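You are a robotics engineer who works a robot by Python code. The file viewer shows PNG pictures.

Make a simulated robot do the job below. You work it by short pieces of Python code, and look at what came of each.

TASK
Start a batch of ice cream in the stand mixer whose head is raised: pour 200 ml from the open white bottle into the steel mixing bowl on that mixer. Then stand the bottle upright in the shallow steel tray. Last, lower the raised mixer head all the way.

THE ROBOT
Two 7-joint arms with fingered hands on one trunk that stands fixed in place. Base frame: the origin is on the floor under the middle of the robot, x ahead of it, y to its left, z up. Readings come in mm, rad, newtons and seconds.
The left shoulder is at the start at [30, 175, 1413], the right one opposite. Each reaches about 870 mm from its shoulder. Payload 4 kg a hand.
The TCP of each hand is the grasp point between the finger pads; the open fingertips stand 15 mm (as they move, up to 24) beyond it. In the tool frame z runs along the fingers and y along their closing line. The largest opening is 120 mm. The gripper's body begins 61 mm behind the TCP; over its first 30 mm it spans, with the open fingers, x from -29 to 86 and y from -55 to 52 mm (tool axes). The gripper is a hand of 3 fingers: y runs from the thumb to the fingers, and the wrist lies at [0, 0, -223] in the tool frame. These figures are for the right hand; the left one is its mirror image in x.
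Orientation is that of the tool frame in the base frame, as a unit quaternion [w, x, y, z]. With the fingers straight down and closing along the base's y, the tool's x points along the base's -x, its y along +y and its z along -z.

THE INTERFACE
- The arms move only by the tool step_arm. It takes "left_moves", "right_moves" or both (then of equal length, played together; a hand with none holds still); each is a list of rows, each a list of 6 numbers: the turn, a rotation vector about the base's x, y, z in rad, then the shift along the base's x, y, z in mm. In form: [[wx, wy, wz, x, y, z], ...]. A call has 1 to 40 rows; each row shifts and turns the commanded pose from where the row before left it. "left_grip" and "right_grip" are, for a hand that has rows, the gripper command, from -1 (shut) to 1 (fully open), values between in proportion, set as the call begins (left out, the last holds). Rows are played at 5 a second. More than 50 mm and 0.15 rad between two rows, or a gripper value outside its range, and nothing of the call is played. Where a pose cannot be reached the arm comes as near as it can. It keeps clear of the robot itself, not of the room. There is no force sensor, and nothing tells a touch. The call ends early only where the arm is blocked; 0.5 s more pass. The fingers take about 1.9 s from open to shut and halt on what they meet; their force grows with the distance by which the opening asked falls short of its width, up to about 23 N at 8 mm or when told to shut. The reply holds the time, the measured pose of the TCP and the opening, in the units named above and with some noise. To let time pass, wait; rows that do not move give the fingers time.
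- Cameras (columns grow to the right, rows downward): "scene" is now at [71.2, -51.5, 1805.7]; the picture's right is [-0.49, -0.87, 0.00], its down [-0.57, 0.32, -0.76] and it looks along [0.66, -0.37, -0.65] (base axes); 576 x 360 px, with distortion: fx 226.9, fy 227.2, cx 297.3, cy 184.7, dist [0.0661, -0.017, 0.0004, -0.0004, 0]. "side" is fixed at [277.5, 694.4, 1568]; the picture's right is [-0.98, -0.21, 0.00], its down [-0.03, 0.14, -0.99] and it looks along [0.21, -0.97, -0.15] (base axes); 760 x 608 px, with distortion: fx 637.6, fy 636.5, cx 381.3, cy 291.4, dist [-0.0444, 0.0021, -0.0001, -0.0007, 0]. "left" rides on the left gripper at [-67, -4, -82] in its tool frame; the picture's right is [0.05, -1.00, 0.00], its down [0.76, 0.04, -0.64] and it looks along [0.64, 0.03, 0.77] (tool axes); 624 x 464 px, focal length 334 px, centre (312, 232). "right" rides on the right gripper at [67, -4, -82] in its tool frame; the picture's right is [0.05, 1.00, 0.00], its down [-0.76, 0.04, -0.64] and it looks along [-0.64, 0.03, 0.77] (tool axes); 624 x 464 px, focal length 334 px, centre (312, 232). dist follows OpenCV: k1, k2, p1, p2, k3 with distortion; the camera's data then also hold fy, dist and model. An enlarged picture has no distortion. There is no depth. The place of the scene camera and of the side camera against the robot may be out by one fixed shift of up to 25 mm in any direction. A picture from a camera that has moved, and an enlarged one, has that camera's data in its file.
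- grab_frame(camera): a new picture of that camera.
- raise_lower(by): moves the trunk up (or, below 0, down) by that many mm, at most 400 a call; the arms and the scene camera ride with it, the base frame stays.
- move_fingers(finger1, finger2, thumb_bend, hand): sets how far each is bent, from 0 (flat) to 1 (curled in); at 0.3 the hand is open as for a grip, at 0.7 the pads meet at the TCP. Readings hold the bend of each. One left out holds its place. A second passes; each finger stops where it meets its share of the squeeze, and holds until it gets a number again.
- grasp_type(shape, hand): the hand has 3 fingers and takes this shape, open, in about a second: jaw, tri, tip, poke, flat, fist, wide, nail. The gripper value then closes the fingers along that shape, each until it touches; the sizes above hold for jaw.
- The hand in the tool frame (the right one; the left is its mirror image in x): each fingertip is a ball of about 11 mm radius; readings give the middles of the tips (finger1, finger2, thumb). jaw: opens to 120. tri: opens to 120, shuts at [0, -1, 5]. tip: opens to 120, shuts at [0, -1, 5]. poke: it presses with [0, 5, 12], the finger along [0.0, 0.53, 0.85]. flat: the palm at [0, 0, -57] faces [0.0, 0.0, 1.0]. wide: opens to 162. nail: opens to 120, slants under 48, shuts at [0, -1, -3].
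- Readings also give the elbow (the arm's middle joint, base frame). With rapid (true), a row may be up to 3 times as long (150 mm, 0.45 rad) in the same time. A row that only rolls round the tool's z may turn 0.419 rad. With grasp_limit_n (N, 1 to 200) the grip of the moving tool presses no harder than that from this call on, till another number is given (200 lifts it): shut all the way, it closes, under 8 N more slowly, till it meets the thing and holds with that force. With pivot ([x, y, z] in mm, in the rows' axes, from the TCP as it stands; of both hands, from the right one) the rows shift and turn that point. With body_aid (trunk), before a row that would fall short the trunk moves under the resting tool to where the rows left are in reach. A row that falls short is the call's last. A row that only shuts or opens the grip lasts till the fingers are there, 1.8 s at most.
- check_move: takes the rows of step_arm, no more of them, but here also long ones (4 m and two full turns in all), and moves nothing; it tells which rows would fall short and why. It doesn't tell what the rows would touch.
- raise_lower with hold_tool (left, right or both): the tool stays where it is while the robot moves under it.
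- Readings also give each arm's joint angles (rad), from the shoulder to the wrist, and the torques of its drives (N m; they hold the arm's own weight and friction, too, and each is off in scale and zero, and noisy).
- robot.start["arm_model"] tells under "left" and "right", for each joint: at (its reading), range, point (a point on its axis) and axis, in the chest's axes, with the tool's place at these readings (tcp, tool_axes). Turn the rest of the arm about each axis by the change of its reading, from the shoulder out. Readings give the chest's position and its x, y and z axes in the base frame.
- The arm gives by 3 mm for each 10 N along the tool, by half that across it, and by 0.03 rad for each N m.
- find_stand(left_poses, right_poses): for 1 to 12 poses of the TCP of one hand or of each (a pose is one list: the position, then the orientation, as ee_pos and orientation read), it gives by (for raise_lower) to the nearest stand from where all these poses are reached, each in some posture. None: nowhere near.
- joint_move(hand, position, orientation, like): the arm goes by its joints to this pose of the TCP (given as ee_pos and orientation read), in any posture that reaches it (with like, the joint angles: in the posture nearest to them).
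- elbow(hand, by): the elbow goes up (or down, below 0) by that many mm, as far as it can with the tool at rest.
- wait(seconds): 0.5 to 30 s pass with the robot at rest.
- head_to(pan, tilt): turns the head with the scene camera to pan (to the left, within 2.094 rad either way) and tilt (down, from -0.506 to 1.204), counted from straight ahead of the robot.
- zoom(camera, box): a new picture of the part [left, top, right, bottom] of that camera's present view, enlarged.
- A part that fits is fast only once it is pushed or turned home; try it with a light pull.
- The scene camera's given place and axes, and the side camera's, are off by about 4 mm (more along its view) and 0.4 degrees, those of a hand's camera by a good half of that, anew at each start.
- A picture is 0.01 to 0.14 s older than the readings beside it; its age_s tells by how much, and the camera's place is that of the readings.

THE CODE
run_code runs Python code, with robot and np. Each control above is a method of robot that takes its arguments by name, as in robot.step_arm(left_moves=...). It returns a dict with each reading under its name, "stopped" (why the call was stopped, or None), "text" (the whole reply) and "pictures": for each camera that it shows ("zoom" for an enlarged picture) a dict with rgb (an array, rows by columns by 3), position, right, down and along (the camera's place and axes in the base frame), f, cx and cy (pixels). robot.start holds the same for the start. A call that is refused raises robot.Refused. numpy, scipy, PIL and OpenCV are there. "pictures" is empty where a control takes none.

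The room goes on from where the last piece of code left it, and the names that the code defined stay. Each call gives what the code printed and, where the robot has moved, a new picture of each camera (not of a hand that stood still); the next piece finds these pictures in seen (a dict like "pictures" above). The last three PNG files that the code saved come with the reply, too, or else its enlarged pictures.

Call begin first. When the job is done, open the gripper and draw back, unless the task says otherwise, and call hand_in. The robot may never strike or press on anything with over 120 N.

Request:
begin()

```text
The code runs in /workdir/runs/start0.
clock: 0.0
left_ee_pos: [308.5, -21.5, 1674.0]
left_orientation: [0.0, -0.001, 1.0, -0.001]
left_gripper_width: 120.1
left_shape: jaw
left_bend: [0.3, 0.3, 0.3]
left_fingertips: [[-15.2, 71.2, 3.9], [15.0, 71.2, 4.9], [0.1, -71.2, 3.5]]
left_joint angles: [-1.154, 0.384, -0.414, 1.026, -0.113, 2.0, 2.285]
left_joint torques: [-3.18, -6.13, 1.08, -5.53, -0.06, -0.09, 0.02]
left_elbow: [105.3, 149.9, 1738.5]
right_ee_pos: [240.8, -291.5, 1675.2]
right_orientation: [0.0, 0.0, 1.0, 0.0]
right_gripper_width: 120.1
right_shape: jaw
right_bend: [0.3, 0.3, 0.3]
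right_fingertips: [[15.0, 69.8, 4.3], [-14.6, 70.4, 4.7], [0.3, -72.3, 2.6]]
right_joint angles: [0.463, -0.284, 0.454, 1.368, -0.25, 2.011, -1.703]
right_joint torques: [-0.91, -3.67, 1.46, -4.33, 0.09, 0.03, -0.02]
right_elbow: [-20.1, -248.2, 1737.8]
trunk travel left (down, up): [-474.0, 66.0]
chest position: [-1.5, -0.1, 1411.7]
chest axes: [[1.0, -0.0003, -0.0002], [0.0003, 1.0, 0.0], [0.0002, 0.0, 1.0]]
head pan, tilt: [-0.517, 0.71]
at 0 s; pictures: scene, right, left, side
```

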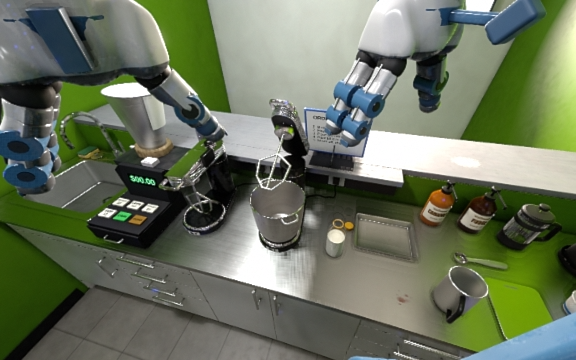

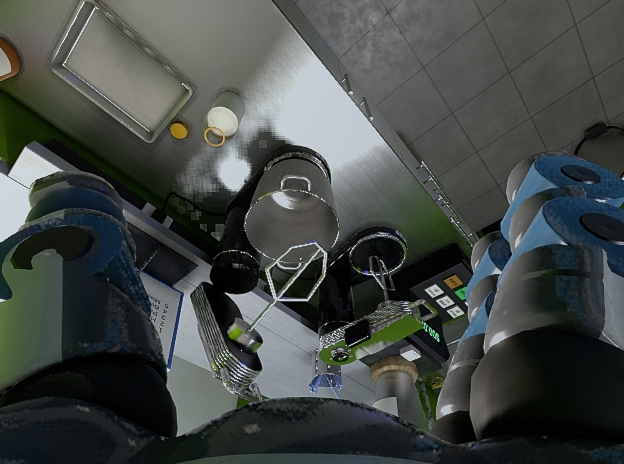

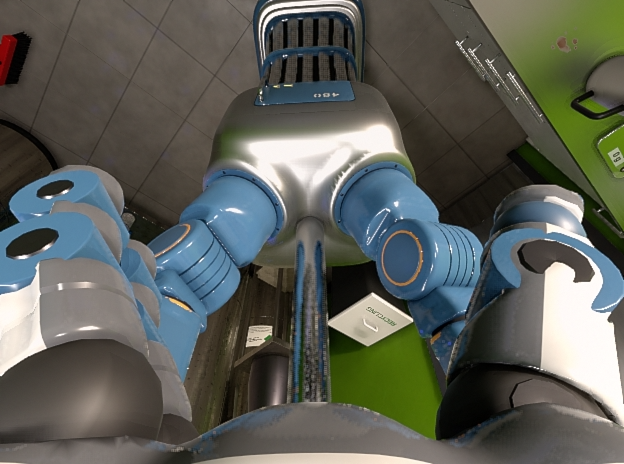

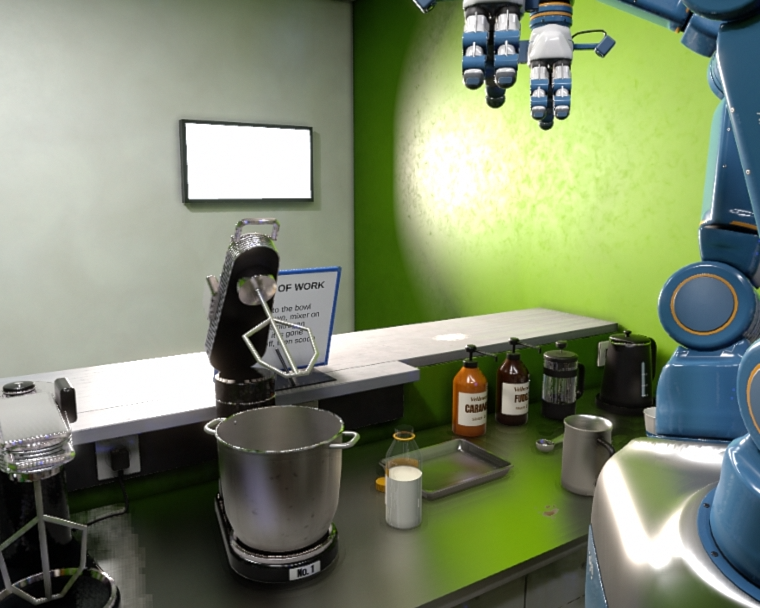

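```python
from PIL import Image
import cv2, json
print(robot.start.keys())
print(robot.start["arm_model"])
for k,p in robot.start["pictures"].items():
    print(k,{a:b for a,b in p.items() if a!='rgb'})
z1=robot.zoom(camera="side",box=[340,400,520,544])
z2=robot.zoom(camera="side",box=[150,200,400,400])
z3=robot.zoom(camera="scene",box=[230,80,430,280])
```

```text
dict_keys(['stopped', 'text', 'clock', 'left_ee_pos', 'left_orientation', 'left_gripper_width', 'left_shape', 'left_bend', 'left_fingertips', 'left_joint angles', 'left_joint torques', 'left_elbow', 'right_ee_pos', 'right_orientation', 'right_gripper_width', 'right_shape', 'right_bend', 'right_fingertips', 'right_joint angles', 'right_joint torques', 'right_elbow', 'trunk travel left (down, up)', 'chest position', 'chest axes', 'head pan, tilt', 'pictures', 'arm_model'])
{'left': {'at': [-1.15279, 0.3838, -0.41312, 1.02608, -0.11327, 1.9998, 2.28464], 'range': [[-2.25147, 2.25147], [-1.46608, 2.05949], [-2.56563, 2.56563], [0.03491, 2.56563], [-2.86234, 2.86234], [-2.00713, 2.00713], [-3.00197, 3.00197]], 'point': [[29.8, 120.2, -150.1], [29.7, 175.0, 0.2], [44.9, 174.7, 98.9], [105.9, 148.9, 325.1], [164.8, 103.2, 398.6], [308.4, -21.1, 485.6], [308.5, -21.1, 415.6]], 'axis': [[-0.0002, 0.3429, 0.9394], [0.914, 0.3813, -0.139], [-0.1518, 0.0035, -0.9884], [0.686, 0.7203, -0.1028], [-0.6873, 0.5951, -0.4165], [0.6546, 0.756, 0.0], [-0.0005, 0.0004, 1.0]], 'slides': [False, False, False, False, False, False, False], 'tcp': [308.5, -21.2, 263.0], 'tool_axes': [[-1.0, -0.0002, -0.0005], [-0.0002, 1.0, -0.0004], [0.0005, -0.0004, -1.0]]}, 'right': {'at': [0.46234, -0.28501, 0.45431, 1.36834, -0.25045, 2.00992, -1.70379], 'range': [[-2.25147, 2.25147], [-1.46608, 2.05949], [-2.56563, 2.56563], [0.03491, 2.56563],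 [-2.86234, 2.86234], [-2.00713, 2.00713], [-3.00197, 3.00197]], 'point': [[29.8, -120.1, -150.1], [29.7, -175.0, 0.2], [4.6, -196.1, 94.5], [-19.2, -248.1, 323.2], [53.1, -266.8, 396.5], [240.5, -291.9, 485.4], [240.5, -291.9, 415.4]], 'axis': [[0.0002, 0.3429, -0.9394], [0.446, 0.8407, 0.307], [-0.2518, -0.2113, 0.9445], [0.0239, 0.9742, 0.2243], [0.8971, -0.1199, 0.4253], [0.1325, 0.9912, 0.0001], [0.0002, 0.0, -1.0]], 'slides': [False, False, False, False, False, False, False], 'tcp': [240.5, -291.9, 262.8], 'tool_axes': [[-1.0, -0.0001, -0.0002], [-0.0001, 1.0, 0.0], [0.0002, 0.0, -1.0]]}}
scene {'position': array([  71.2,  -51.5, 1805.7]), 'right': array([-4.939e-01, -8.695e-01,  1.000e-04]), 'down': array([-0.5674,  0.3222, -0.7578]), 'along': array([ 0.6589, -0.3743, -0.6525]), 'f': 226.9, 'cx': 297.3, 'cy': 184.7, 'fy': 227.2, 'dist': array([ 0.0661, -0.017 ,  0.0004, -0.0004,  0.    ]), 'model': 'radial', 'age_s': 0.044}
right {'position': array([ 173.1, -295.1, 1757.7]), 'right': array([-5.490e-02,  9.985e-01,  7.000e-04]), 'down': array([0.7642, 0.0416, 0.6436]), 'along': array([ 0.6427,  0.0359, -0.7653]), 'f': 334.3, 'cx': 312.0, 'cy': 232.0, 'age_s': 0.045}
left {'position': array([ 377.2,  -24.8, 1758. ]), 'right': array([-5.470e-02, -9.985e-01,  8.000e-04]), 'down': array([-0.7638,  0.0424,  0.6441]), 'along': array([-0.6431,  0.0346, -0.765 ]), 'f': 334.3, 'cx': 312.0, 'cy': 232.0, 'age_s': 0.034}
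side {'position': array([ 277.5,  694.4, 1568. ]), 'right': array([-0.9778, -0.2098,  0.    ]), 'down': array([-0.0308,  0.1434, -0.9892]), 'along': array([ 0.2075, -0.9672, -0.1467]), 'f': 637.6, 'cx': 381.3, 'cy': 291.4, 'fy': 636.5, 'dist': array([-0.0444,  0.0021, -0.0001, -0.0007,  0.    ]), 'model': 'radial', 'age_s': 0.034}
at 0 s; pictures: 002_zoom.png, 003_zoom.png, 004_zoom.png
```

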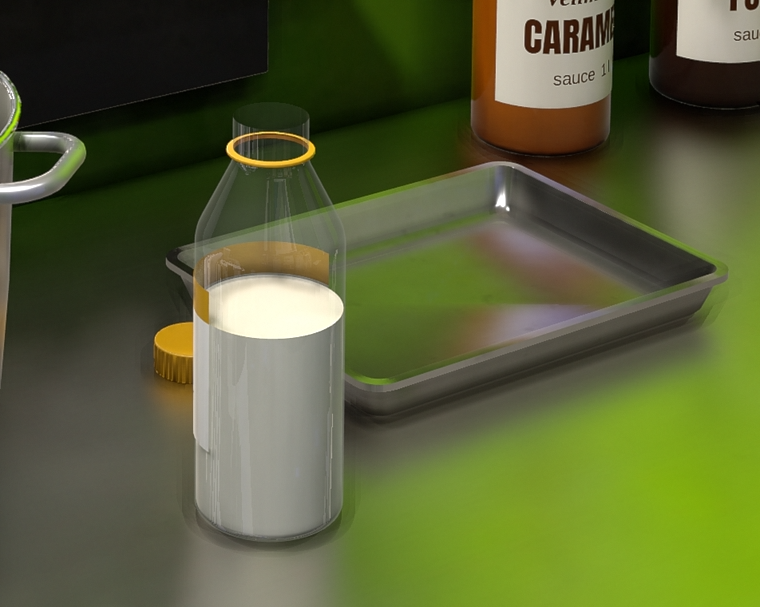

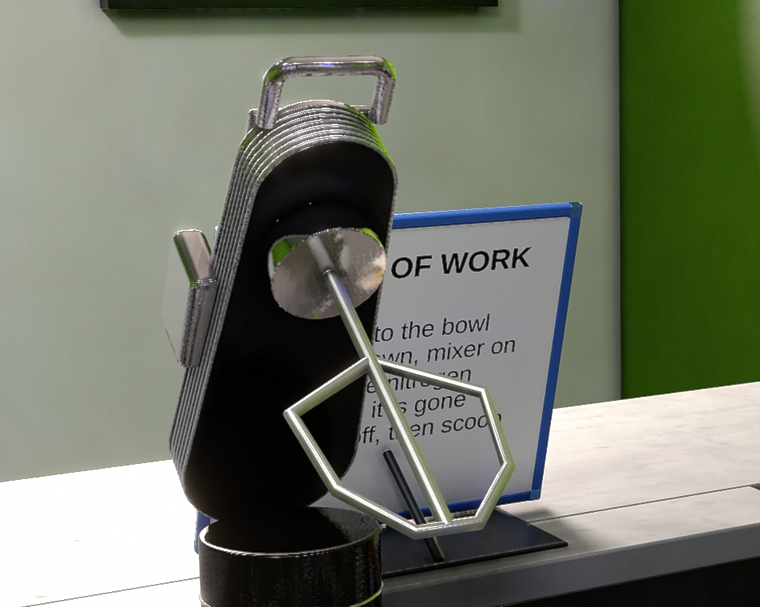

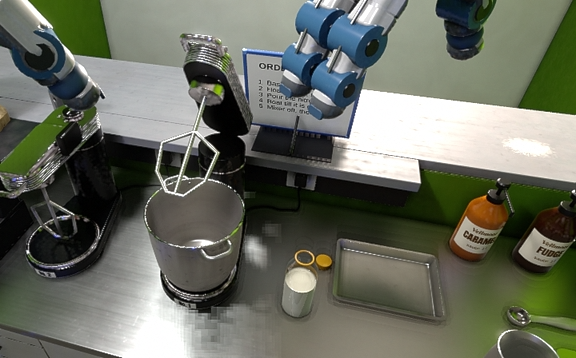

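```python
from scipy.spatial.transform import Rotation as Rot
from scipy.optimize import least_squares
def ray(p,u,v):
    fy=p.get('fy',p['f'])
    x=(u-p['cx'])/p['f']; y=(v-p['cy'])/fy
    if p.get('dist') is not None:
        K=np.array([[p['f'],0,p['cx']],[0,fy,p['cy']],[0,0,1.]])
        x,y=cv2.undistortPoints(np.array([[[u,v]]],float),K,np.array(p['dist'],float))[0,0]
    d=np.array(p['right'])*x+np.array(p['down'])*y+np.array(p['along'])
    return np.array(p['position'],float),d/np.linalg.norm(d)
def proj(p,X):
    X=np.atleast_2d(np.array(X,float))-np.array(p['position'])
    x=X@np.array(p['right']);y=X@np.array(p['down']);z=X@np.array(p['along'])
    x=x/z;y=y/z
    if p.get('dist') is not None:
        k1,k2,p1,p2,k3=p['dist'];r2=x*x+y*y
        s=1+k1*r2+k2*r2**2+k3*r2**3
        x,y=x*s+2*p1*x*y+p2*(r2+2*x*x), y*s+p1*(r2+2*y*y)+2*p2*x*y
    return np.stack([p['cx']+p['f']*x,p['cy']+p.get('fy',p['f'])*y],1)
def tri(*obs):
    A=np.zeros((3,3));b=np.zeros(3);R=[]
    for p,u,v in obs:
        o,d=ray(p,u,v);M=np.eye(3)-np.outer(d,d);A+=M;b+=M@o;R.append((o,M))
    X=np.linalg.solve(A,b)
    return X.round(1),[round(float(np.linalg.norm(M@(X-o))),1) for o,M in R]
def onz(p,u,v,z):
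    o,d=ray(p,u,v);return o+d*(z-o[2])/d[2]
def Z(cam,box):
    return robot.zoom(camera=cam,box=box)['pictures']['zoom']
def info(p): print({a:(np.round(b,4).tolist() if isinstance(b,np.ndarray) else b) for a,b in p.items() if a!='rgb'},p['rgb'].shape)
S0=robot.start['pictures']
zs=Z("side",[340,420,467,540]); info(zs)
zr=Z("right",[170,75,274,153]); info(zr)
zc=Z("scene",[295,205,391,265]); info(zc)
```

```text
{'position': [277.5, 694.4, 1568.0], 'right': [-0.9778, -0.2098, 0.0], 'down': [-0.0308, 0.1434, -0.9892], 'along': [0.2075, -0.9672, -0.1467], 'f': 3173.1, 'cx': 268.1, 'cy': -642.6, 'age_s': 0.034} (607, 760, 3)
{'position': [173.1, -295.1, 1757.7], 'right': [-0.0549, 0.9985, 0.0007], 'down': [0.7642, 0.0416, 0.6436], 'along': [0.6427, 0.0359, -0.7653], 'f': 1988.9, 'cx': 847.4, 'cy': 933.9, 'age_s': 0.045} (464, 624, 3)
{'position': [71.2, -51.5, 1805.7], 'right': [-0.4939, -0.8695, 0.0001], 'down': [-0.5674, 0.3222, -0.7578], 'along': [0.6589, -0.3743, -0.6525], 'f': 1366.1, 'cx': 15.8, 'cy': -120.7, 'age_s': 0.044} (358, 576, 3)
at 0 s; pictures: 005_zoom.png, 006_zoom.png, 007_zoom.png
```

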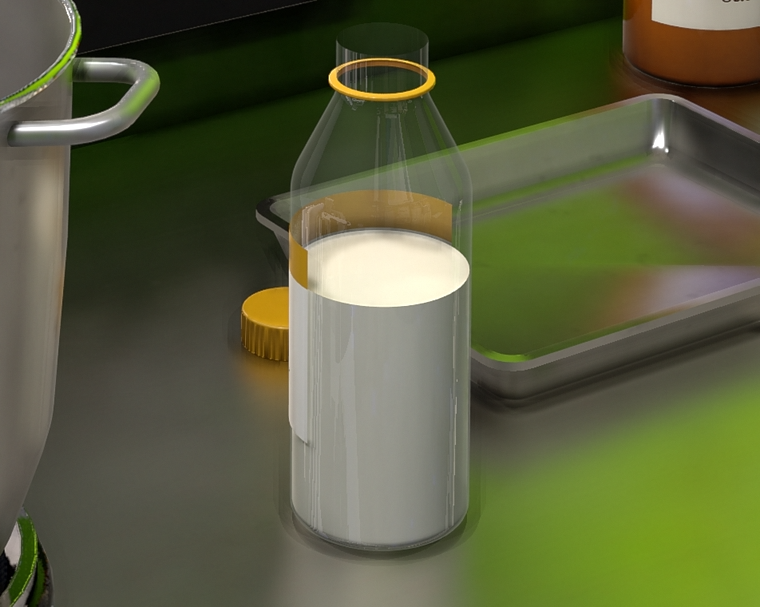

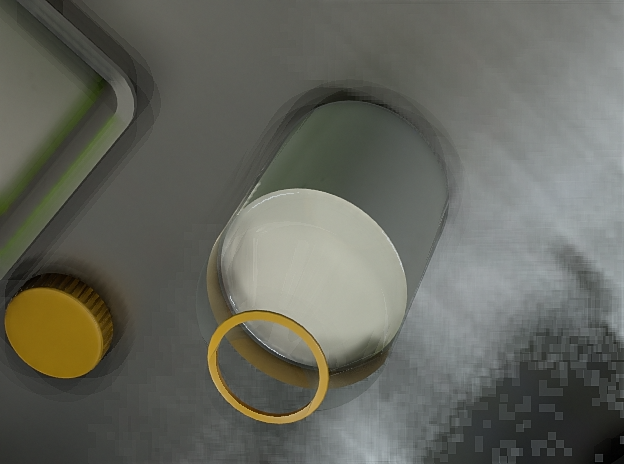

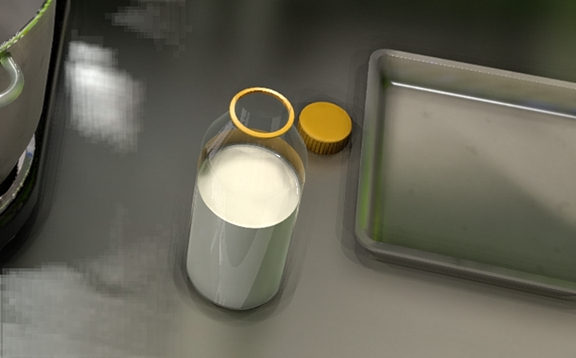

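```python
print('ring',tri((zs,382.5,80),(zr,268,367),(zc,262,112)))
print('ring s-r',tri((zs,382.5,80),(zr,268,367)),'s-c',tri((zs,382.5,80),(zc,262,112)),'r-c',tri((zr,268,367),(zc,262,112)))
print('milk',tri((zs,380.5,268),(zr,314,279),(zc,249,186)))
print('cap',tri((zs,287,306),(zr,54,332),(zc,325,121)))
bs=Z("side",[190,390,380,600]); info(bs)
br=Z("right",[200,130,400,320]); info(br)
bc=Z("scene",[235,140,335,260]); info(bc)
```

```text
ring (array([ 483.9, -476.8, 1106.8]), [1.5, 7.9, 9.2])
ring s-r (array([ 480.6, -479.5, 1103.2]), [3.1, 3.1]) s-c (array([ 486.5, -473.3, 1109.9]), [5.1, 5.1]) r-c (array([ 479.5, -472.9, 1116.6]), [8.4, 8.4])
milk (array([ 483.9, -476.9, 1028.7]), [1.1, 7.8, 8.7])
cap (array([ 549.5, -612.5,  944.6]), [1.2, 8.8, 9.4])
{'position': [277.5, 694.4, 1568.0], 'right': [-0.9778, -0.2098, 0.0], 'down': [-0.0308, 0.1434, -0.9892], 'along': [0.2075, -0.9672, -0.1467], 'f': 1801.5, 'cx': 655.6, 'cy': -279.5, 'age_s': 0.034} (607, 760, 3)
{'position': [173.1, -295.1, 1757.7], 'right': [-0.0549, 0.9985, 0.0007], 'down': [0.7642, 0.0416, 0.6436], 'along': [0.6427, 0.0359, -0.7653], 'f': 816.5, 'cx': 341.3, 'cy': 249.1, 'age_s': 0.045} (464, 624, 3)
{'position': [71.2, -51.5, 1805.7], 'right': [-0.4939, -0.8695, 0.0001], 'down': [-0.5674, 0.3222, -0.7578], 'along': [0.6589, -0.3743, -0.6525], 'f': 682.1, 'cx': 324.4, 'cy': 133.8, 'age_s': 0.044} (358, 576, 3)
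at 0 s; pictures: 008_zoom.png, 009_zoom.png, 010_zoom.png
```

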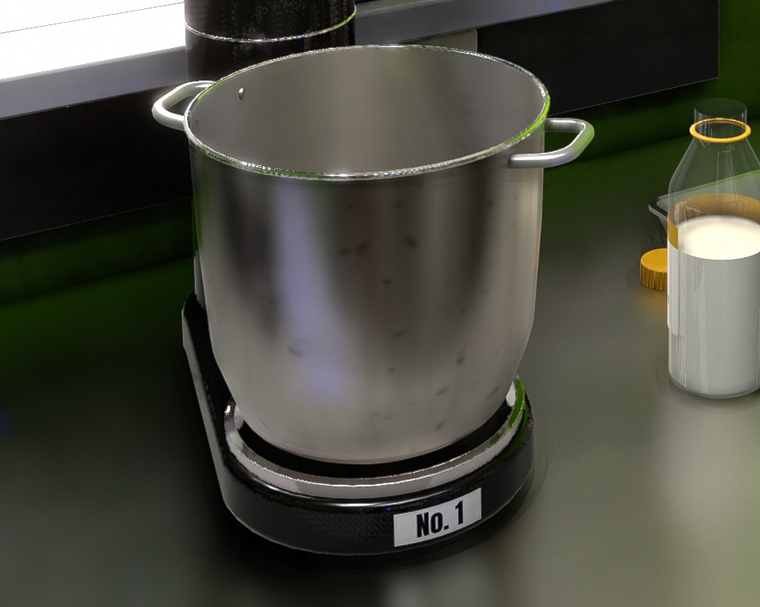

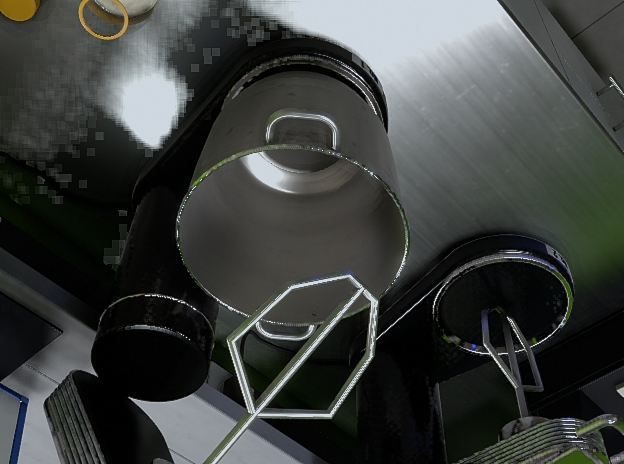

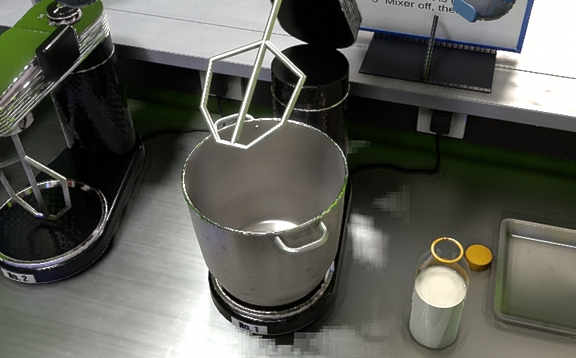

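```python
sd,sc,rr=S0['side'],S0['scene'],S0['right']
print('beater tip',tri((bc,233,146),(br,364,289),(sd,294,375)))
print('beater fork',tri((bc,264,41),(br,256,414),(sd,271,318)))
print('handle',tri((sd,256,220),(sc,279,100)))
print('near bowl handle',tri((bs,572,150),(br,302,114),(bc,310,246)))
def fitcirc(obs,x0):
    def res(q):
        r=[]
        for p,pts in obs:
            for u,v in pts:
                X=onz(p,u,v,q[2]); o,d=ray(p,u,v)
                r.append((np.hypot(X[0]-q[0],X[1]-q[1])-q[3]))
        return r
    s=least_squares(res,x0);return s.x.round(1),np.round(s.fun,1)
rim_s=[(186,116),(549,103),(380,45),(360,177),(250,68),(480,55),(240,163),(480,160)]
rim_r=[(178,230),(409,245),(290,146),(290,325),(205,176),(375,175),(385,292),(205,290)]
rim_c=[(182,176),(347,170),(270,119),(260,235),(205,217),(325,213)]
print(fitcirc([(bs,rim_s),(br,rim_r)],[640,-300,1180,110]))
print(fitcirc([(bc,rim_c),(br,rim_r)],[640,-300,1180,110]))
for uv in [(272,0),(400,150),(470,250)]: print('edge',onz(rr,*uv,930))
for uv in [(88,-2),(50,65),(150,142),(196,92)]: print('tray',onz(rr,*uv,950))
```

```text
beater tip (array([ 623.2, -249.9, 1282.6]), [6.8, 8.2, 1.4])
beater fork (array([ 693.1, -329.9, 1358. ]), [8.8, 10.0, 1.7])
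handle (array([ 731.2, -360.9, 1531.3]), [3.5, 3.5])
near bowl handle (array([ 543.3, -306. , 1153.7]), [0.3, 9.5, 9.3])
(array([ 668.1, -311.7, 1169.7,  110.1]), array([ 5.9, -5.2,  5.8,  1.5,  6.8, -2. ,  2.1,  2.1, -1.4, -2.4,  3.3,
       -7.3,  1.4,  1.2, -6.1, -5.6]))
(array([ 664.6, -309.2, 1178.5,  106.7]), array([ 11.5,  -7.1,  11.6,  -5.1,  -0.1, -11. ,   3.2,  -2.4,   9. ,
        -9.3,   7.4,   4.7,  -8.2,  -4.1]))
edge [ 254.31321928 -371.88777999  930.        ]
edge [568.39318598 -36.3492298  930.        ]
edge [918.72858265 282.97492857 930.        ]
tray [ 269.10531584 -734.90035743  950.        ]
tray [ 398.89110799 -865.15562104  950.        ]
tray [ 571.88527062 -690.10051326  950.        ]
tray [ 439.75015604 -551.0445156   950.        ]
at 0 s; pictures: none, as the robot has not moved
```

```python
def q2R(q): return Rot.from_quat([q[1],q[2],q[3],q[0]])
def R2q(R):
    x,y,z,w=R.as_quat(); return [float(w),float(x),float(y),float(z)]
def frame(z,x):
    z=np.array(z,float);z/=np.linalg.norm(z);x=np.array(x,float);x-=z*(x@z);x/=np.linalg.norm(x)
    return Rot.from_matrix(np.stack([x,np.cross(z,x),z],1))
N=np.array([0.713,-0.701,0]);N/=np.linalg.norm(N);T=np.array([-N[1],N[0],0]);U=np.array([0,0,1.])
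def ntz(n,t,z): return N*n+T*t+U*z
def tontz(X): return np.round([X@N,X@T,X[2]],1)
last=robot.start
CMD={h:[np.array(last[h+'_ee_pos'],float),q2R(last[h+'_orientation'])] for h in ('left','right')}
def rows_to(p0,R0,p1,R1,ds=40,da=0.12):
    rv=(R1*R0.inv()).as_rotvec();d=np.array(p1,float)-p0
    n=int(max(1,np.ceil(np.linalg.norm(d)/ds),np.ceil(np.linalg.norm(rv)/da)))
    return [list(map(float,np.r_[rv/n,d/n]))]*n
def rep(h,r=None):
    r=r or last
    p=np.array(r[h+'_ee_pos']);R=q2R(r[h+'_orientation'])
    print(h,'t',r['clock'],'pos',p,'ntz',tontz(p),'err',(p-CMD[h][0]).round(1),'rot',np.degrees((R*CMD[h][1].inv()).as_rotvec()).round(2),'w',r[h+'_gripper_width'],'q',r[h+'_joint angles'],'elb',tontz(np.array(r[h+'_elbow'])),'chest',r['chest position'][2],'stop',r['stopped'])
def sync(h):
    CMD[h]=[np.array(last[h+'_ee_pos'],float),q2R(last[h+'_orientation'])]
def play(h,rows,quiet=False,**kw):
    global last
    for i in range(0,len(rows),40):
        ch=rows[i:i+40]
        last=robot.step_arm(**{h+'_moves':ch},**kw)
        for r in ch:
            CMD[h][0]=CMD[h][0]+np.array(r[3:]);CMD[h][1]=Rot.from_rotvec(r[:3])*CMD[h][1]
        if last['stopped']:
            print('STOPPED',last['text']);rep(h);sync(h);return False
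    if not quiet: rep(h)
    return True
def go(h,p,R=None,ds=40,da=0.12,**kw):
    R=CMD[h][1] if R is None else R
    return play(h,rows_to(*CMD[h],p,R,ds,da),**kw)
def chk(h,wps):
    p,R=CMD[h];rows=[]
    for p1,R1 in wps:
        rows+=rows_to(p,R,p1,R1,400,1.0);p,R=np.array(p1,float),R1
    print(robot.check_move(**{h+'_moves':rows})['text'])
Rg=frame(N,U)
def roll(R,deg): return R*Rot.from_rotvec([0,0,np.radians(deg)])
poses=[list(ntz(679,0,1015))+R2q(Rg),list(ntz(520,0,1015))+R2q(Rg),list(ntz(679,80,1260))+R2q(roll(Rg,-95)),list(ntz(796,-213,1020))+R2q(Rg)]
print(robot.find_stand(right_poses=[[float(a) for a in p] for p in poses])['text'])
Rd=frame(-U,N)
print(np.degrees((Rd*CMD['right'][1].inv()).as_rotvec()))
chk('right',[(ntz(420,-100,1500),CMD['right'][1]),(ntz(450,-60,1350),Rd),(ntz(500,0,1250),Rg),(ntz(520,0,1015),Rg),(ntz(679,0,1015),Rg),(ntz(679,0,1200),Rg),(ntz(679,80,1260),roll(Rg,-95))])
```

```text
by: -200.0
[ -0.          -0.         135.48623257]
right hand would fall short: row 4, 5, 6, 7, 8, 9, 10, 11 (row 4: joint 6, 7 at its end (1 is at the shoulder); short by 14.0 mm and 0.227 rad; another posture of the arm reaches the last pose; with body_aid the robot looks for a place from which the rows are in reach)
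right fingertips at the last pose, as now bent (base frame): [[559.0, -408.0, 1329.0], [538.0, -429.0, 1331.0], [538.0, -426.0, 1188.0]]
at 0 s; pictures: scene, side
```

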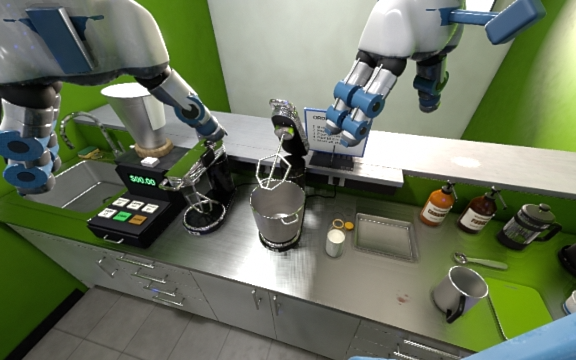

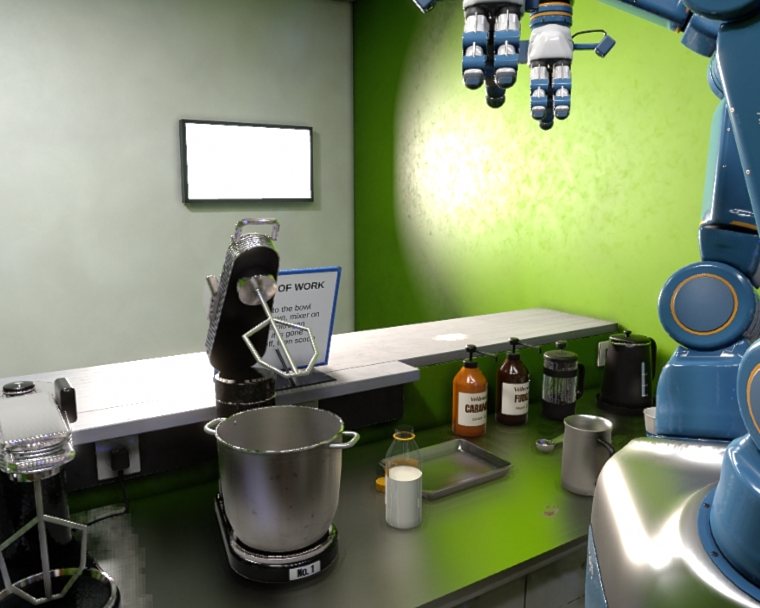

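```python
AM=robot.start['arm_model']
def fk(h,q,cz=1411.7,full=False):
    m=AM[h];R=np.eye(3);t=np.zeros(3);pts=[]
    for i in range(7):
        a=np.array(m['axis'][i]);p=np.array(m['point'][i]);pts.append(R@p+t)
        Ri=Rot.from_rotvec(a/np.linalg.norm(a)*(q[i]-m['at'][i])).as_matrix()
        t=t+R@(p-Ri@p);R=R@Ri
    c=np.array([-1.5,-0.1,cz])
    P=R@np.array(m['tcp'])+t+c;Rt=Rot.from_matrix(R@np.array(m['tool_axes']).T)
    return (P,Rt,np.array(pts)+c) if full else (P,Rt)
def ik(h,P,R,q0,cz,w=2.0):
    rg=np.array(AM[h]['range']);q0=np.clip(q0,rg[:,0]+.02,rg[:,1]-.02)
    def f(q):
        p,r=fk(h,q,cz);return np.r_[p-P,200*(r*R.inv()).as_rotvec(),w*(q-q0)]
    s=least_squares(f,q0,bounds=(rg[:,0]+.01,rg[:,1]-.01));return s.x,np.linalg.norm(s.fun[:6])
for cz in (1411,1311,1211):
    q=np.array([0.,-0.3,0,1.2,0,0,1.4])
    rng=np.random.default_rng(0);sol=[]
    rg=np.array(AM['right']['range'])
    for k in range(14):
        q,e=ik('right',ntz(679,0,1015),Rg,rng.uniform(rg[:,0],rg[:,1])*.7,cz,0.3)
        if e<1: print(cz,q.round(2),'elb',tontz(fk('right',q,cz,True)[2][3]))
```

```text
1411 [ 0.03  1.87 -0.88  1.51  0.88 -1.33  2.07] elb [ 360.   116.2 1284.9]
1411 [ 0.51  1.56 -0.28  1.51 -2.85  1.67 -1.57] elb [ 452.   -10.8 1324. ]
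1411 [ 0.51  1.56 -0.28  1.51 -2.85  1.67 -1.57] elb [ 452.   -10.8 1324. ]
1411 [ 0.16  1.75 -0.71  1.51  0.72 -1.46  1.94] elb [ 396.4   86.5 1305.8]
1411 [ 1.58  2.05  1.07  1.51 -1.06 -1.15  0.42] elb [ 313.8 -236.1 1155. ]
1411 [ 1.4   1.82  0.81  1.51 -0.81 -1.39  0.61] elb [ 377.2 -229.2 1207. ]
1411 [ 0.17  1.74 -0.7   1.51 -2.43  1.47 -1.21] elb [ 397.5   85.3 1306.4]
1411 [-0.03  1.96 -0.98  1.51 -2.17  1.24 -1.  ] elb [ 336.5  128.4 1269.5]
1411 [ 0.97  1.56  0.28  1.51 -0.28 -1.67  1.06] elb [ 452.8 -141.3 1290.1]
1411 [ 0.83  1.53  0.1   1.51 -0.1  -1.7   1.22] elb [ 461.  -101.7 1307.1]
1411 [ 1.    1.57  0.31  1.51 -0.31 -1.66  1.04] elb [ 450.6 -147.8 1286.6]
1311 [ 0.02  1.5  -0.75  1.85  0.65 -1.48  2.01] elb [ 400.4  108.4 1299.2]
1311 [ 0.42  1.27 -0.28  1.85 -2.85  1.71 -1.57] elb [ 463.8  -10.9 1324. ]
1311 [ 0.42  1.27 -0.28  1.85 -2.85  1.71 -1.57] elb [ 463.8  -10.9 1324. ]
1311 [-0.1   1.62 -0.89  1.85  0.75 -1.36  2.15] elb [ 367.5  140.6 1275.8]
1311 [ 1.6   1.84  1.09  1.85 -0.81 -1.27  0.22] elb [ 343.2 -274.1 1103. ]
1311 [ 1.46  1.63  0.9   1.85 -0.67 -1.46  0.42] elb [ 393.6 -266.4 1159.1]
1311 [ 0.12  1.41 -0.63  1.85 -2.59  1.56 -1.25] elb [ 422.7   78.7 1312.2]
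1311 [-0.12  1.65 -0.92  1.85 -2.37  1.34 -0.97] elb [ 360.6  145.9 1270.3]
1311 [ 0.78  1.24  0.12  1.85 -0.02 -1.76  1.2 ] elb [ 477.5 -110.1 1303.3]
1311 [ 1.    1.29  0.36  1.85 -0.22 -1.73  0.97] elb [ 469.8 -166.9 1275.1]
1311 [ 0.96  1.28  0.31  1.85 -0.18 -1.74  1.02] elb [ 472.2 -156.6 1281.2]
1211 [-0.    1.14 -0.69  2.09  0.48 -1.52  1.86] elb [ 408.4   72.2 1311.9]
1211 [ 0.33  0.98 -0.3   2.09 -2.85  1.65 -1.61] elb [ 447.   -21.4 1323.4]
1211 [ 0.33  0.98 -0.3   2.09 -2.85  1.65 -1.61] elb [ 447.   -21.4 1323.4]
1211 [-0.21  1.35 -0.95  2.09  0.6  -1.36  2.13] elb [ 362.2  139.8 1274.3]
1211 [ 1.54  1.56  1.13  2.09 -0.53 -1.45  0.18] elb [ 389.5 -293.5 1086. ]
1211 [ 1.47  1.44  1.04  2.09 -0.47 -1.52  0.31] elb [ 409.9 -286.3 1122.5]
1211 [ 0.1   1.07 -0.57  2.09 -2.73  1.57 -1.39] elb [ 423.9   40.8 1319.8]
1211 [-0.16  1.28 -0.89  2.09 -2.57  1.41 -1.09] elb [ 376.6  122.1 1287.7]
1211 [ 0.67  0.94  0.07  2.09  0.11 -1.71  1.24] elb [ 463.8 -103.3 1306.4]
1211 [ 0.94  1.    0.38  2.09 -0.05 -1.72  1.  ] elb [ 465.6 -166.5 1275.5]
at 0 s; pictures: none, as the robot has not moved
```

```python
R0=CMD['right'][1]
Rmid=Rot.from_rotvec([0,0,np.radians(-112)])*R0
chk('right',[(ntz(420,-100,1500),Rmid),(ntz(450,-60,1350),Rd),(ntz(560,0,1250),Rg),(ntz(560,0,1015),Rg),(ntz(679,0,1015),Rg),(ntz(679,0,1200),Rg),(ntz(679,80,1260),roll(Rg,-95))])
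for cz in (1411,1311,1211,1111):
  for nm,P,R in [('pre',ntz(570,0,1015),Rg),('g',ntz(679,0,1015),Rg),('up',ntz(679,20,1200),Rg),('pour',ntz(679,80,1230),roll(Rg,-90)),('tray',ntz(796,-213,1020),Rg)]:
    q,e=ik('right',P,R,np.array([1.4,1.5,1.0,2.0,-.5,-1.4,.3]),cz,1.0)
    print(cz,nm,round(e,1),q.round(2),'elb',tontz(fk('right',q,cz,True)[2][3]))
```

```text
right hand would fall short: row 5, 6, 7, 8, 9, 10, 11 (row 5: joint 4 at its end (1 is at the shoulder); short by 23.0 mm and 0.227 rad; another posture of the arm reaches the last pose; with body_aid the robot looks for a place from which the rows are in reach)
right fingertips at the last pose, as now bent (base frame): [[559.0, -408.0, 1329.0], [538.0, -429.0, 1331.0], [538.0, -426.0, 1188.0]]
1411 pre 0.0 [ 1.49  1.84  0.63  1.79 -0.9  -1.66  0.53] elb [ 352.3 -251.5 1195. ]
1411 g 0.0 [ 1.38  1.8   0.79  1.51 -0.79 -1.41  0.63] elb [ 382.1 -227.1 1211.4]
1411 up 0.0 [ 1.43  1.51  1.03  2.04 -0.5  -1.53  0.28] elb [ 413.  -269.1 1301.1]
1411 pour 0.0 [ 0.97  1.16  0.68  2.   -0.07 -1.74 -0.89] elb [ 473.  -157.7 1427.3]
1411 tray 0.0 [ 1.49  1.63  0.74  1.04 -0.95 -0.98  1.18] elb [ 384.4 -277.3 1256.2]
1311 pre 0.0 [ 1.53  1.68  0.74  2.13 -0.82 -1.72  0.33] elb [ 369.1 -282.3 1139.6]
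1311 g 0.0 [ 1.45  1.63  0.9   1.85 -0.66 -1.46  0.43] elb [ 395.5 -265.6 1161.4]
1311 up 0.0 [ 1.44  1.34  1.23  2.2  -0.28 -1.57  0.17] elb [ 422.9 -281.4 1260.9]
1311 pour 0.0 [ 0.99  0.92  0.84  2.13  0.13 -1.68 -0.94] elb [ 455.9 -172.6 1408.5]
1311 tray 0.0 [ 1.65  1.43  0.92  1.43 -0.82 -0.93  0.92] elb [ 369.9 -333.2 1219.5]
1211 pre 0.0 [ 1.54  1.53  0.91  2.39 -0.65 -1.79  0.17] elb [ 387.7 -297.7 1088.8]
1211 g 0.0 [ 1.49  1.46  1.05  2.09 -0.48 -1.51  0.28] elb [ 406.4 -288.1 1116. ]
1211 up 0.0 [ 1.45  1.18  1.47  2.26 -0.01 -1.58  0.07] elb [ 423.7 -286.7 1222.7]
1211 pour 0.0 [ 1.04  0.68  1.03  2.17  0.35 -1.56 -1.01] elb [ 418.4 -186.  1383.2]
1211 tray 0.0 [ 1.77  1.28  1.12  1.67 -0.62 -0.86  0.7 ] elb [ 351.9 -363.9 1174.4]
1111 pre 4.8 [ 1.5   1.37  1.17  2.56 -0.38 -1.88  0.08] elb [ 409.4 -297.5 1048.6]
1111 g 0.0 [ 1.5   1.3   1.26  2.24 -0.24 -1.54  0.17] elb [ 412.8 -299.9 1076.7]
1111 up 0.0 [ 1.45  1.06  1.73  2.22  0.25 -1.56 -0.06] elb [ 417.8 -285.7 1173.1]
1111 pour 0.0 [ 1.13  0.46  1.23  2.09  0.58 -1.38 -1.11] elb [ 367.4 -193.9 1343. ]
1111 tray 0.0 [ 1.86  1.13  1.3   1.81 -0.37 -0.81  0.54] elb [ 336.8 -377.  1133.1]
at 0 s; pictures: scene, side
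```

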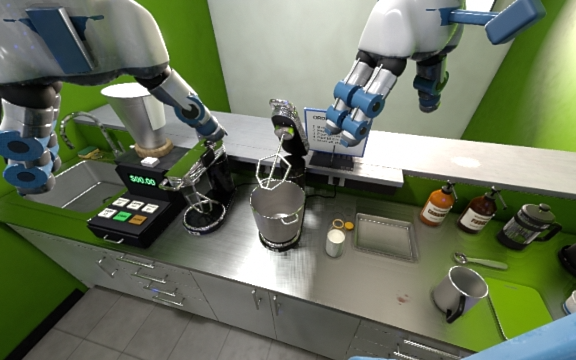

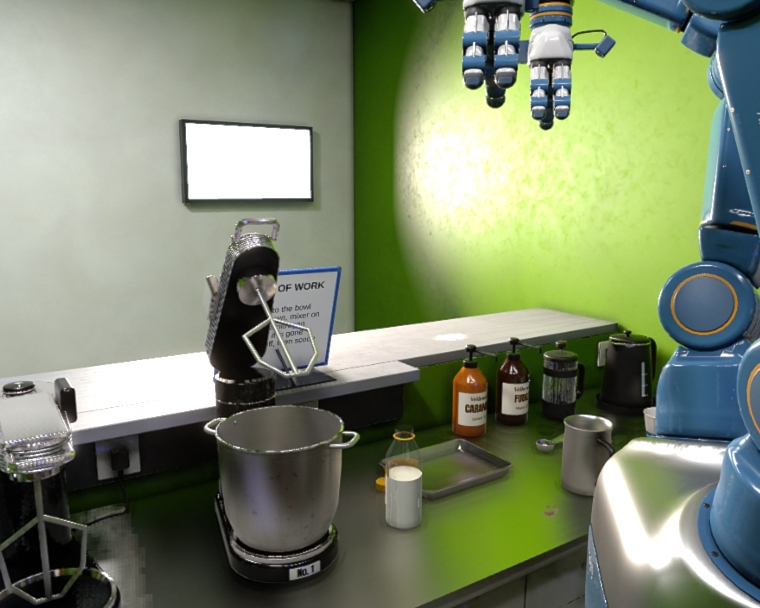

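```python
q0=np.array(last['right_joint angles'])
def pitch(R,deg): return Rot.from_rotvec(T*np.radians(deg))*R
print(pitch(Rg,30).as_matrix().round(2))
qa,e=ik('right',ntz(480,-100,1330),pitch(Rg,85),np.array([0.8,0.4,0.1,1.5,0,1.0,1.2]),1411.7,1.0);print(qa.round(2),e)
qb,e=ik('right',ntz(560,-60,1150),pitch(Rg,20),np.array([1.2,1.4,0.5,1.9,-.4,-1.4,.7]),1411.7,1.0);print(qb.round(2),e)
for A,B in((q0,qa),(qa,qb)):
  for s in np.linspace(0,1,7):
    P,R,pts=fk('right',A+(B-A)*s,full=True);print(round(s,2),tontz(P),'wrist',tontz(pts[5]),'elb',tontz(pts[3]),'z',tontz(R.apply([0,0,100.])))
```

```text
[[ 0.36 -0.7   0.62]
 [-0.35 -0.71 -0.61]
 [ 0.87 -0.   -0.5 ]]
[ 0.85 -0.12  0.23  2.23 -0.39  0.77  1.97] 0.014418314886696515
[ 1.42  1.12  0.63  2.46 -0.18 -1.68  0.7 ] 0.004286629079527635
0.0 [ 375.3  -40.8 1674.3] wrist [ 375.7  -40.6 1896.9] elb [ 159.6 -191.4 1734.9] z [  -0.2   -0.  -100. ]
0.17 [ 419.8  -35.4 1620.9] wrist [ 415.4  -32.9 1843.5] elb [ 169.4 -186.3 1735.6] z [   2.    -1.1 -100. ]
0.33 [ 455.3  -39.4 1562.9] wrist [ 446.6  -34.6 1785.3] elb [ 179.4 -182.4 1735.6] z [  4.   -2.2 -99.9]
0.5 [ 479.9  -50.5 1502.6] wrist [ 467.6  -44.2 1724.7] elb [ 189.7 -179.6 1734.9] z [  5.6  -2.8 -99.8]
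0.67 [ 492.4  -66.1 1442.1] wrist [ 477.1  -59.8 1664.1] elb [ 199.9 -178.1 1733.6] z [  6.9  -2.8 -99.7]
0.83 [ 492.2  -83.5 1383.8] wrist [ 474.7  -79.2 1605.7] elb [ 210.  -177.8 1731.7] z [  7.9  -1.9 -99.7]
1.0 [ 480. -100. 1330.] wrist [ 460.6 -100.  1551.8] elb [ 219.8 -178.6 1729.3] z [  8.7   0.  -99.6]
0.0 [ 480. -100. 1330.] wrist [ 460.6 -100.  1551.8] elb [ 219.8 -178.6 1729.3] z [  8.7   0.  -99.6]
0.17 [ 520.2  -52.4 1263.3] wrist [ 473.1  -94.9 1476.6] elb [ 284.3 -183.7 1705. ] z [ 21.1  19.1 -95.9]
0.33 [ 546.6  -11.9 1212.7] wrist [ 468.6  -92.4 1405. ] elb [ 340.2 -197.3 1666.1] z [ 35.   36.2 -86.4]
0.5 [ 564.8   12.6 1180.4] wrist [ 449.8  -89.3 1341.5] elb [ 383.9 -217.7 1615. ] z [ 51.7  45.8 -72.4]
0.67 [ 576.4   13.4 1163.2] wrist [ 420.8  -83.5 1289.4] elb [ 412.7 -242.4 1554.7] z [ 69.9  43.5 -56.7]
0.83 [ 577.4  -12.2 1154.7] wrist [ 386.2  -73.7 1250.8] elb [ 425.1 -268.1 1488.3] z [ 85.9  27.7 -43.2]
1.0 [ 560.  -60. 1150.] wrist [ 350.8  -60.  1226.1] elb [ 420.8 -291.4 1419.1] z [ 94.    0.  -34.2]
at 0 s; pictures: none, as the robot has not moved
```

```python
def jm(h,q):
    global last
    P,R=fk(h,q,last['chest position'][2])
    last=robot.joint_move(hand=h,position=[float(a) for a in P],orientation=R2q(R),like=[float(a) for a in q])
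    CMD[h]=[P,R];rep(h)
def G(cam): return robot.grab_frame(camera=cam)['pictures'][cam]
def zoomat(cam,X,half,p=None):
    p=p or G(cam);u,v=proj(p,X)[0];H,W=p['rgb'].shape[:2]
    hw=half*W/H
    u=np.clip(u,hw,W-hw);v=np.clip(v,half,H-half)
    return Z(cam,[int(u-hw),int(v-half),int(u+hw),int(v+half)])
def save(p,name): Image.fromarray(np.asarray(p['rgb'] if isinstance(p,dict) else p).astype(np.uint8)).save(name)
B=np.array([482,-479,1020.])
V={}
jm('right',q0+(qa-q0)*0.6)
V['a']=G('right');V['az']=zoomat('right',B,70,V['a'])
jm('right',qa)
V['b']=G('right');V['bz']=zoomat('right',B,110,V['b'])
save(V['a'],'a.png');save(V['az'],'az.png');save(V['bz'],'bz.png')
```

```text
right t 2.9 pos [ 308.2 -385.1 1466.3] ntz [ 489.8  -58.5 1466.3] err [1.3 0.1 0.2] rot [ 0.04 -0.07 -0.12] w 120.1 q [0.733, -0.192, 0.346, 1.892, -0.323, 1.257, 0.487] elb [ 195.3 -175.5 1734.7] chest 1411.9 stop None
right t 4.9 pos [ 272.1 -407.5 1329.2] ntz [ 479.7  -99.8 1329.2] err [-0.1  0.3 -1. ] rot [-0.06  0.31 -0.1 ] w 120.1 q [0.887, -0.122, 0.262, 2.234, -0.384, 0.768, 1.958] elb [ 219.5 -179.4 1729.8] chest 1411.4 stop None
at 5 s; pictures: scene, right, side, a.png, az.png, bz.png
```

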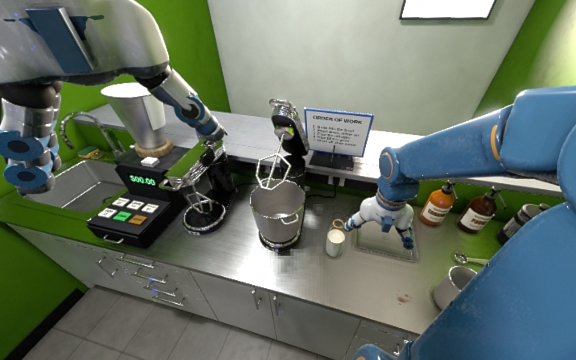

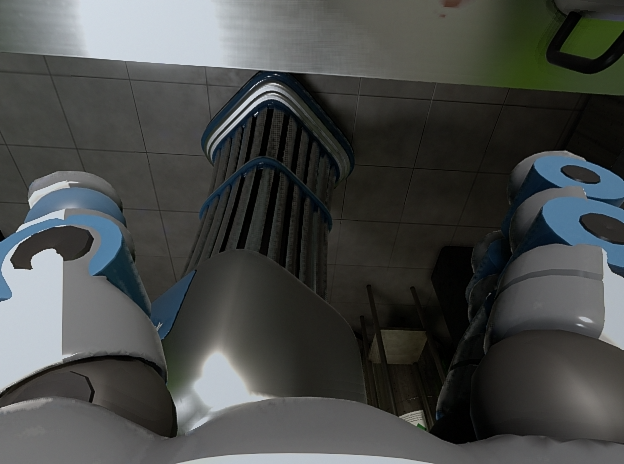

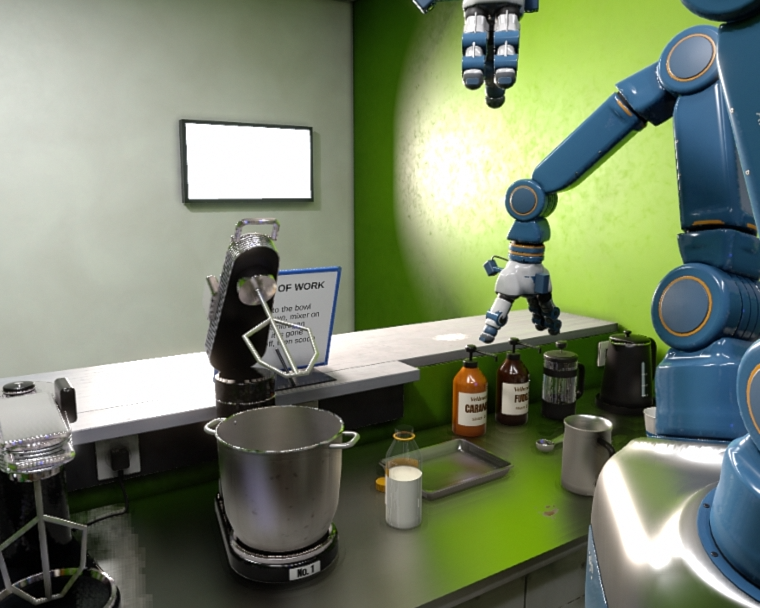

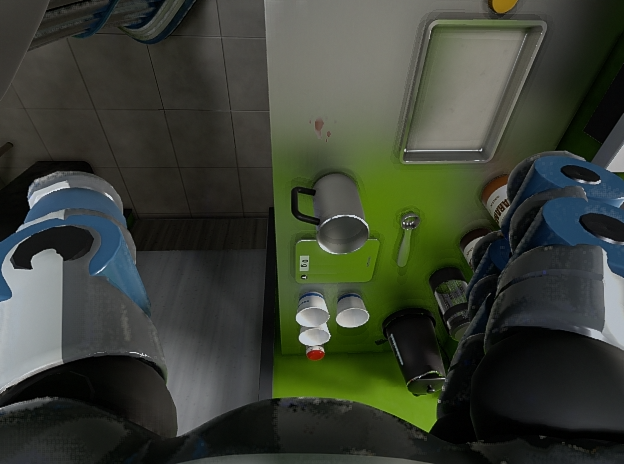

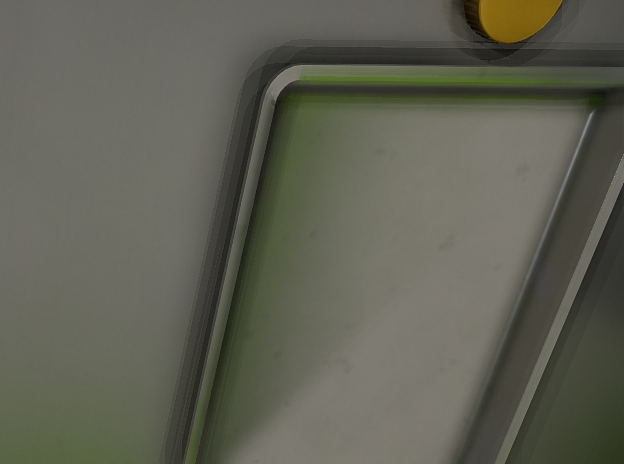

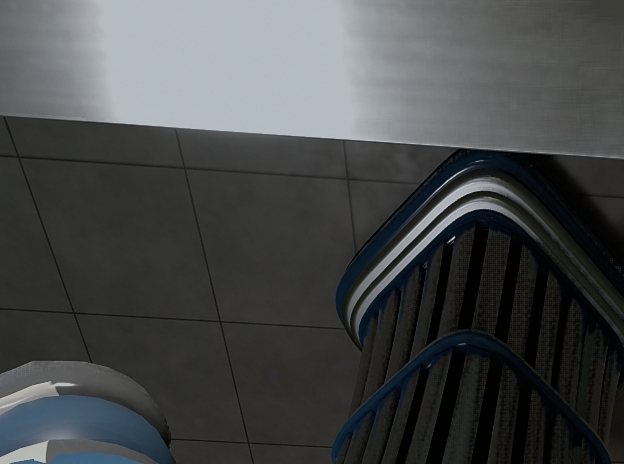

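```python
qa2=np.array(last['right_joint angles'])
qb,e=ik('right',ntz(590,-100,1200),pitch(Rg,20),np.array([1.2,1.2,0.4,2.2,-.2,-1.4,.9]),1411.7,1.0);print(qb.round(2),e)
for s in np.linspace(0,1,7):
    P,R,pts=fk('right',qa2+(qb-qa2)*s,full=True);print(round(s,2),tontz(P),'wrist',tontz(pts[5]),'elb',tontz(pts[3]),'z',tontz(R.apply([0,0,100.])))
sg=Z('scene',[300,100,390,160]);save(sg,'sign.png')
jm('right',qb)
V['c']=G('right');V['cz']=zoomat('right',B,110,V['c'])
save(V['cz'],'cz.png')
```

```text
[ 1.34  0.76  0.51  2.49 -0.08 -1.48  0.98] 0.0034337967725373017
0.0 [ 478.3 -101.3 1329.6] wrist [ 459.6 -100.7 1551.4] elb [ 218.8 -177.4 1729.8] z [  8.4  -0.3 -99.6]
0.17 [ 518.2  -63.7 1280.3] wrist [ 467.1 -101.  1493.7] elb [ 265.5 -182.2 1713.7] z [ 22.9  16.8 -95.9]
0.33 [ 550.6  -36.1 1244.3] wrist [ 464.4 -102.8 1438.4] elb [ 307.9 -192.2 1689.8] z [ 38.7  30.  -87.2]
0.5 [ 576.4  -24.3 1220.9] wrist [ 452.6 -104.7 1387.6] elb [ 344.6 -206.7 1658.9] z [ 55.6  36.1 -74.9]
0.67 [ 594.   -31.8 1207.5] wrist [ 433.4 -105.4 1342.9] elb [ 374.3 -224.9 1622. ] z [ 72.2  33.  -60.8]
0.83 [ 600.   -58.4 1201.2] wrist [ 408.7 -104.  1305.5] elb [ 395.8 -245.6 1580.2] z [ 85.9  20.5 -46.9]
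1.0 [ 590. -100. 1200.] wrist [ 380.8 -100.  1276.1] elb [ 408.6 -267.4 1534.7] z [ 94.    0.  -34.2]
right t 8.1 pos [ 350.5 -484.6 1200.9] ntz [ 589.7  -99.8 1200.9] err [-0.1  0.3  1.2] rot [0.34 0.08 0.27] w 120.1 q [1.309, 0.749, 0.468, 2.494, -0.089, -1.482, 1.009] elb [ 410.3 -260.7 1538.8] chest 1411.4 stop None
at 8 s; pictures: scene, right, side, sign.png, cz.png
```

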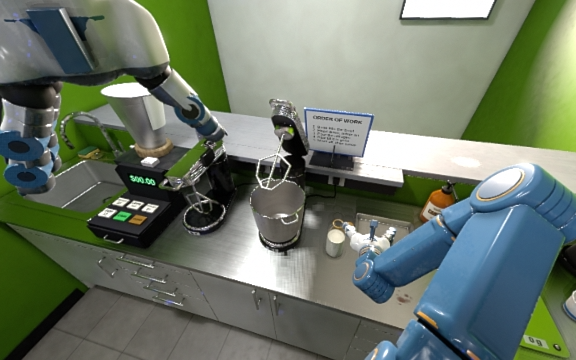

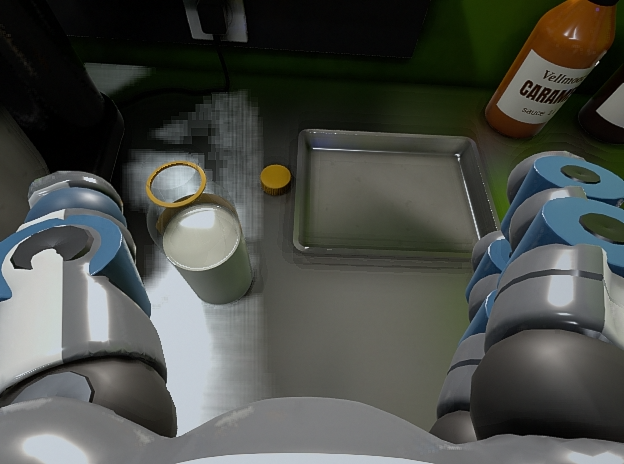

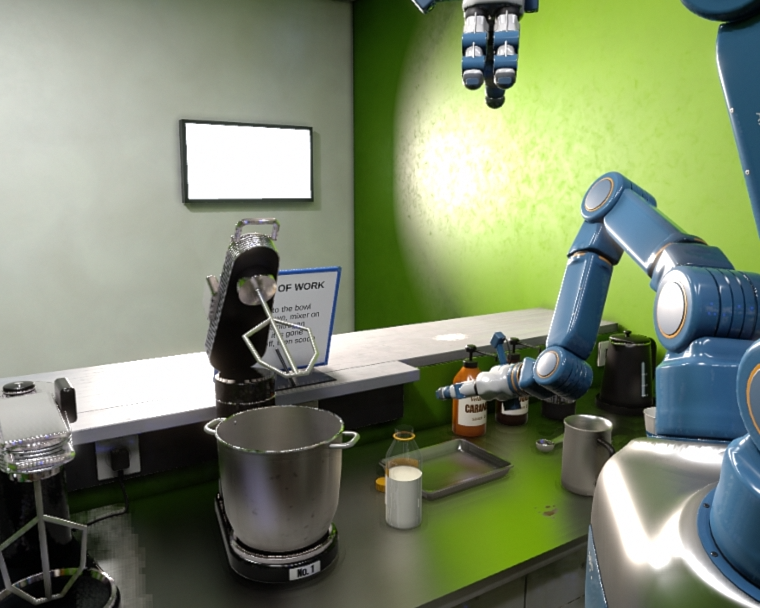

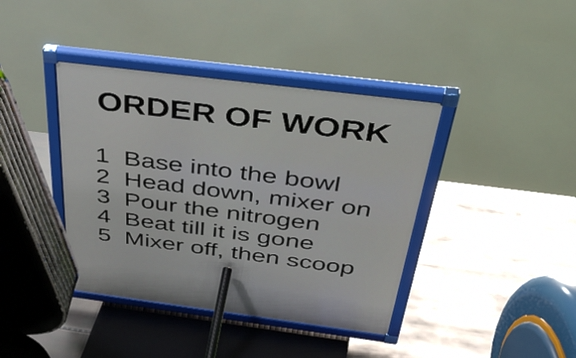

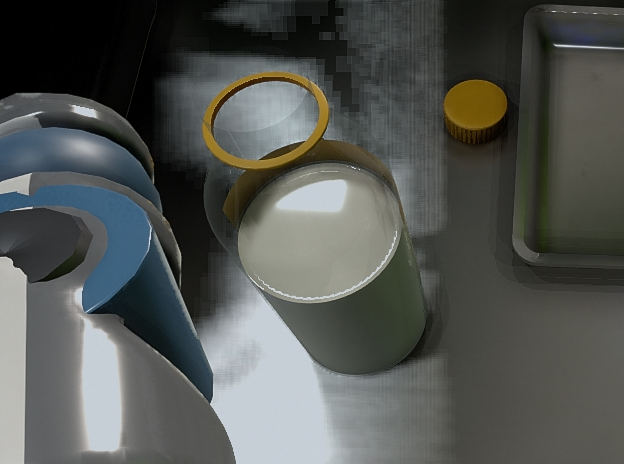

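```python
go('right',ntz(600,0,1190),pitch(Rg,15))
V['d']=G('right');V['dz']=zoomat('right',B+[0,0,20],110,V['d'])
go('right',ntz(570,0,1090),Rg)
V['e']=G('right');V['ez']=zoomat('right',B+[0,0,20],165,V['e'])
save(V['dz'],'dz.png');save(V['ez'],'ez.png')
```

```text
right t 9.3 pos [ 428.3 -420.2 1191.6] ntz [6.0000e+02 6.0000e-01 1.1916e+03] err [0.5 0.4 1.6] rot [ 0.07 -0.01 -0.17] w 120.1 q [1.068, 0.991, 0.553, 2.367, 0.072, -1.735, 0.881] elb [ 458.9 -200.5 1474.4] chest 1411.6 stop None
right t 10.3 pos [ 406.7 -401.7 1091.6] ntz [ 571.6   -1.3 1091.6] err [ 0.2 -2.1  1.6] rot [0.11 0.04 0.05] w 120.1 q [1.136, 1.47, 0.396, 2.058, -0.454, -2.005, 0.782] elb [ 449.7 -195.8 1311.8] chest 1410.4 stop None
at 10 s; pictures: scene, right, side, dz.png, ez.png
```

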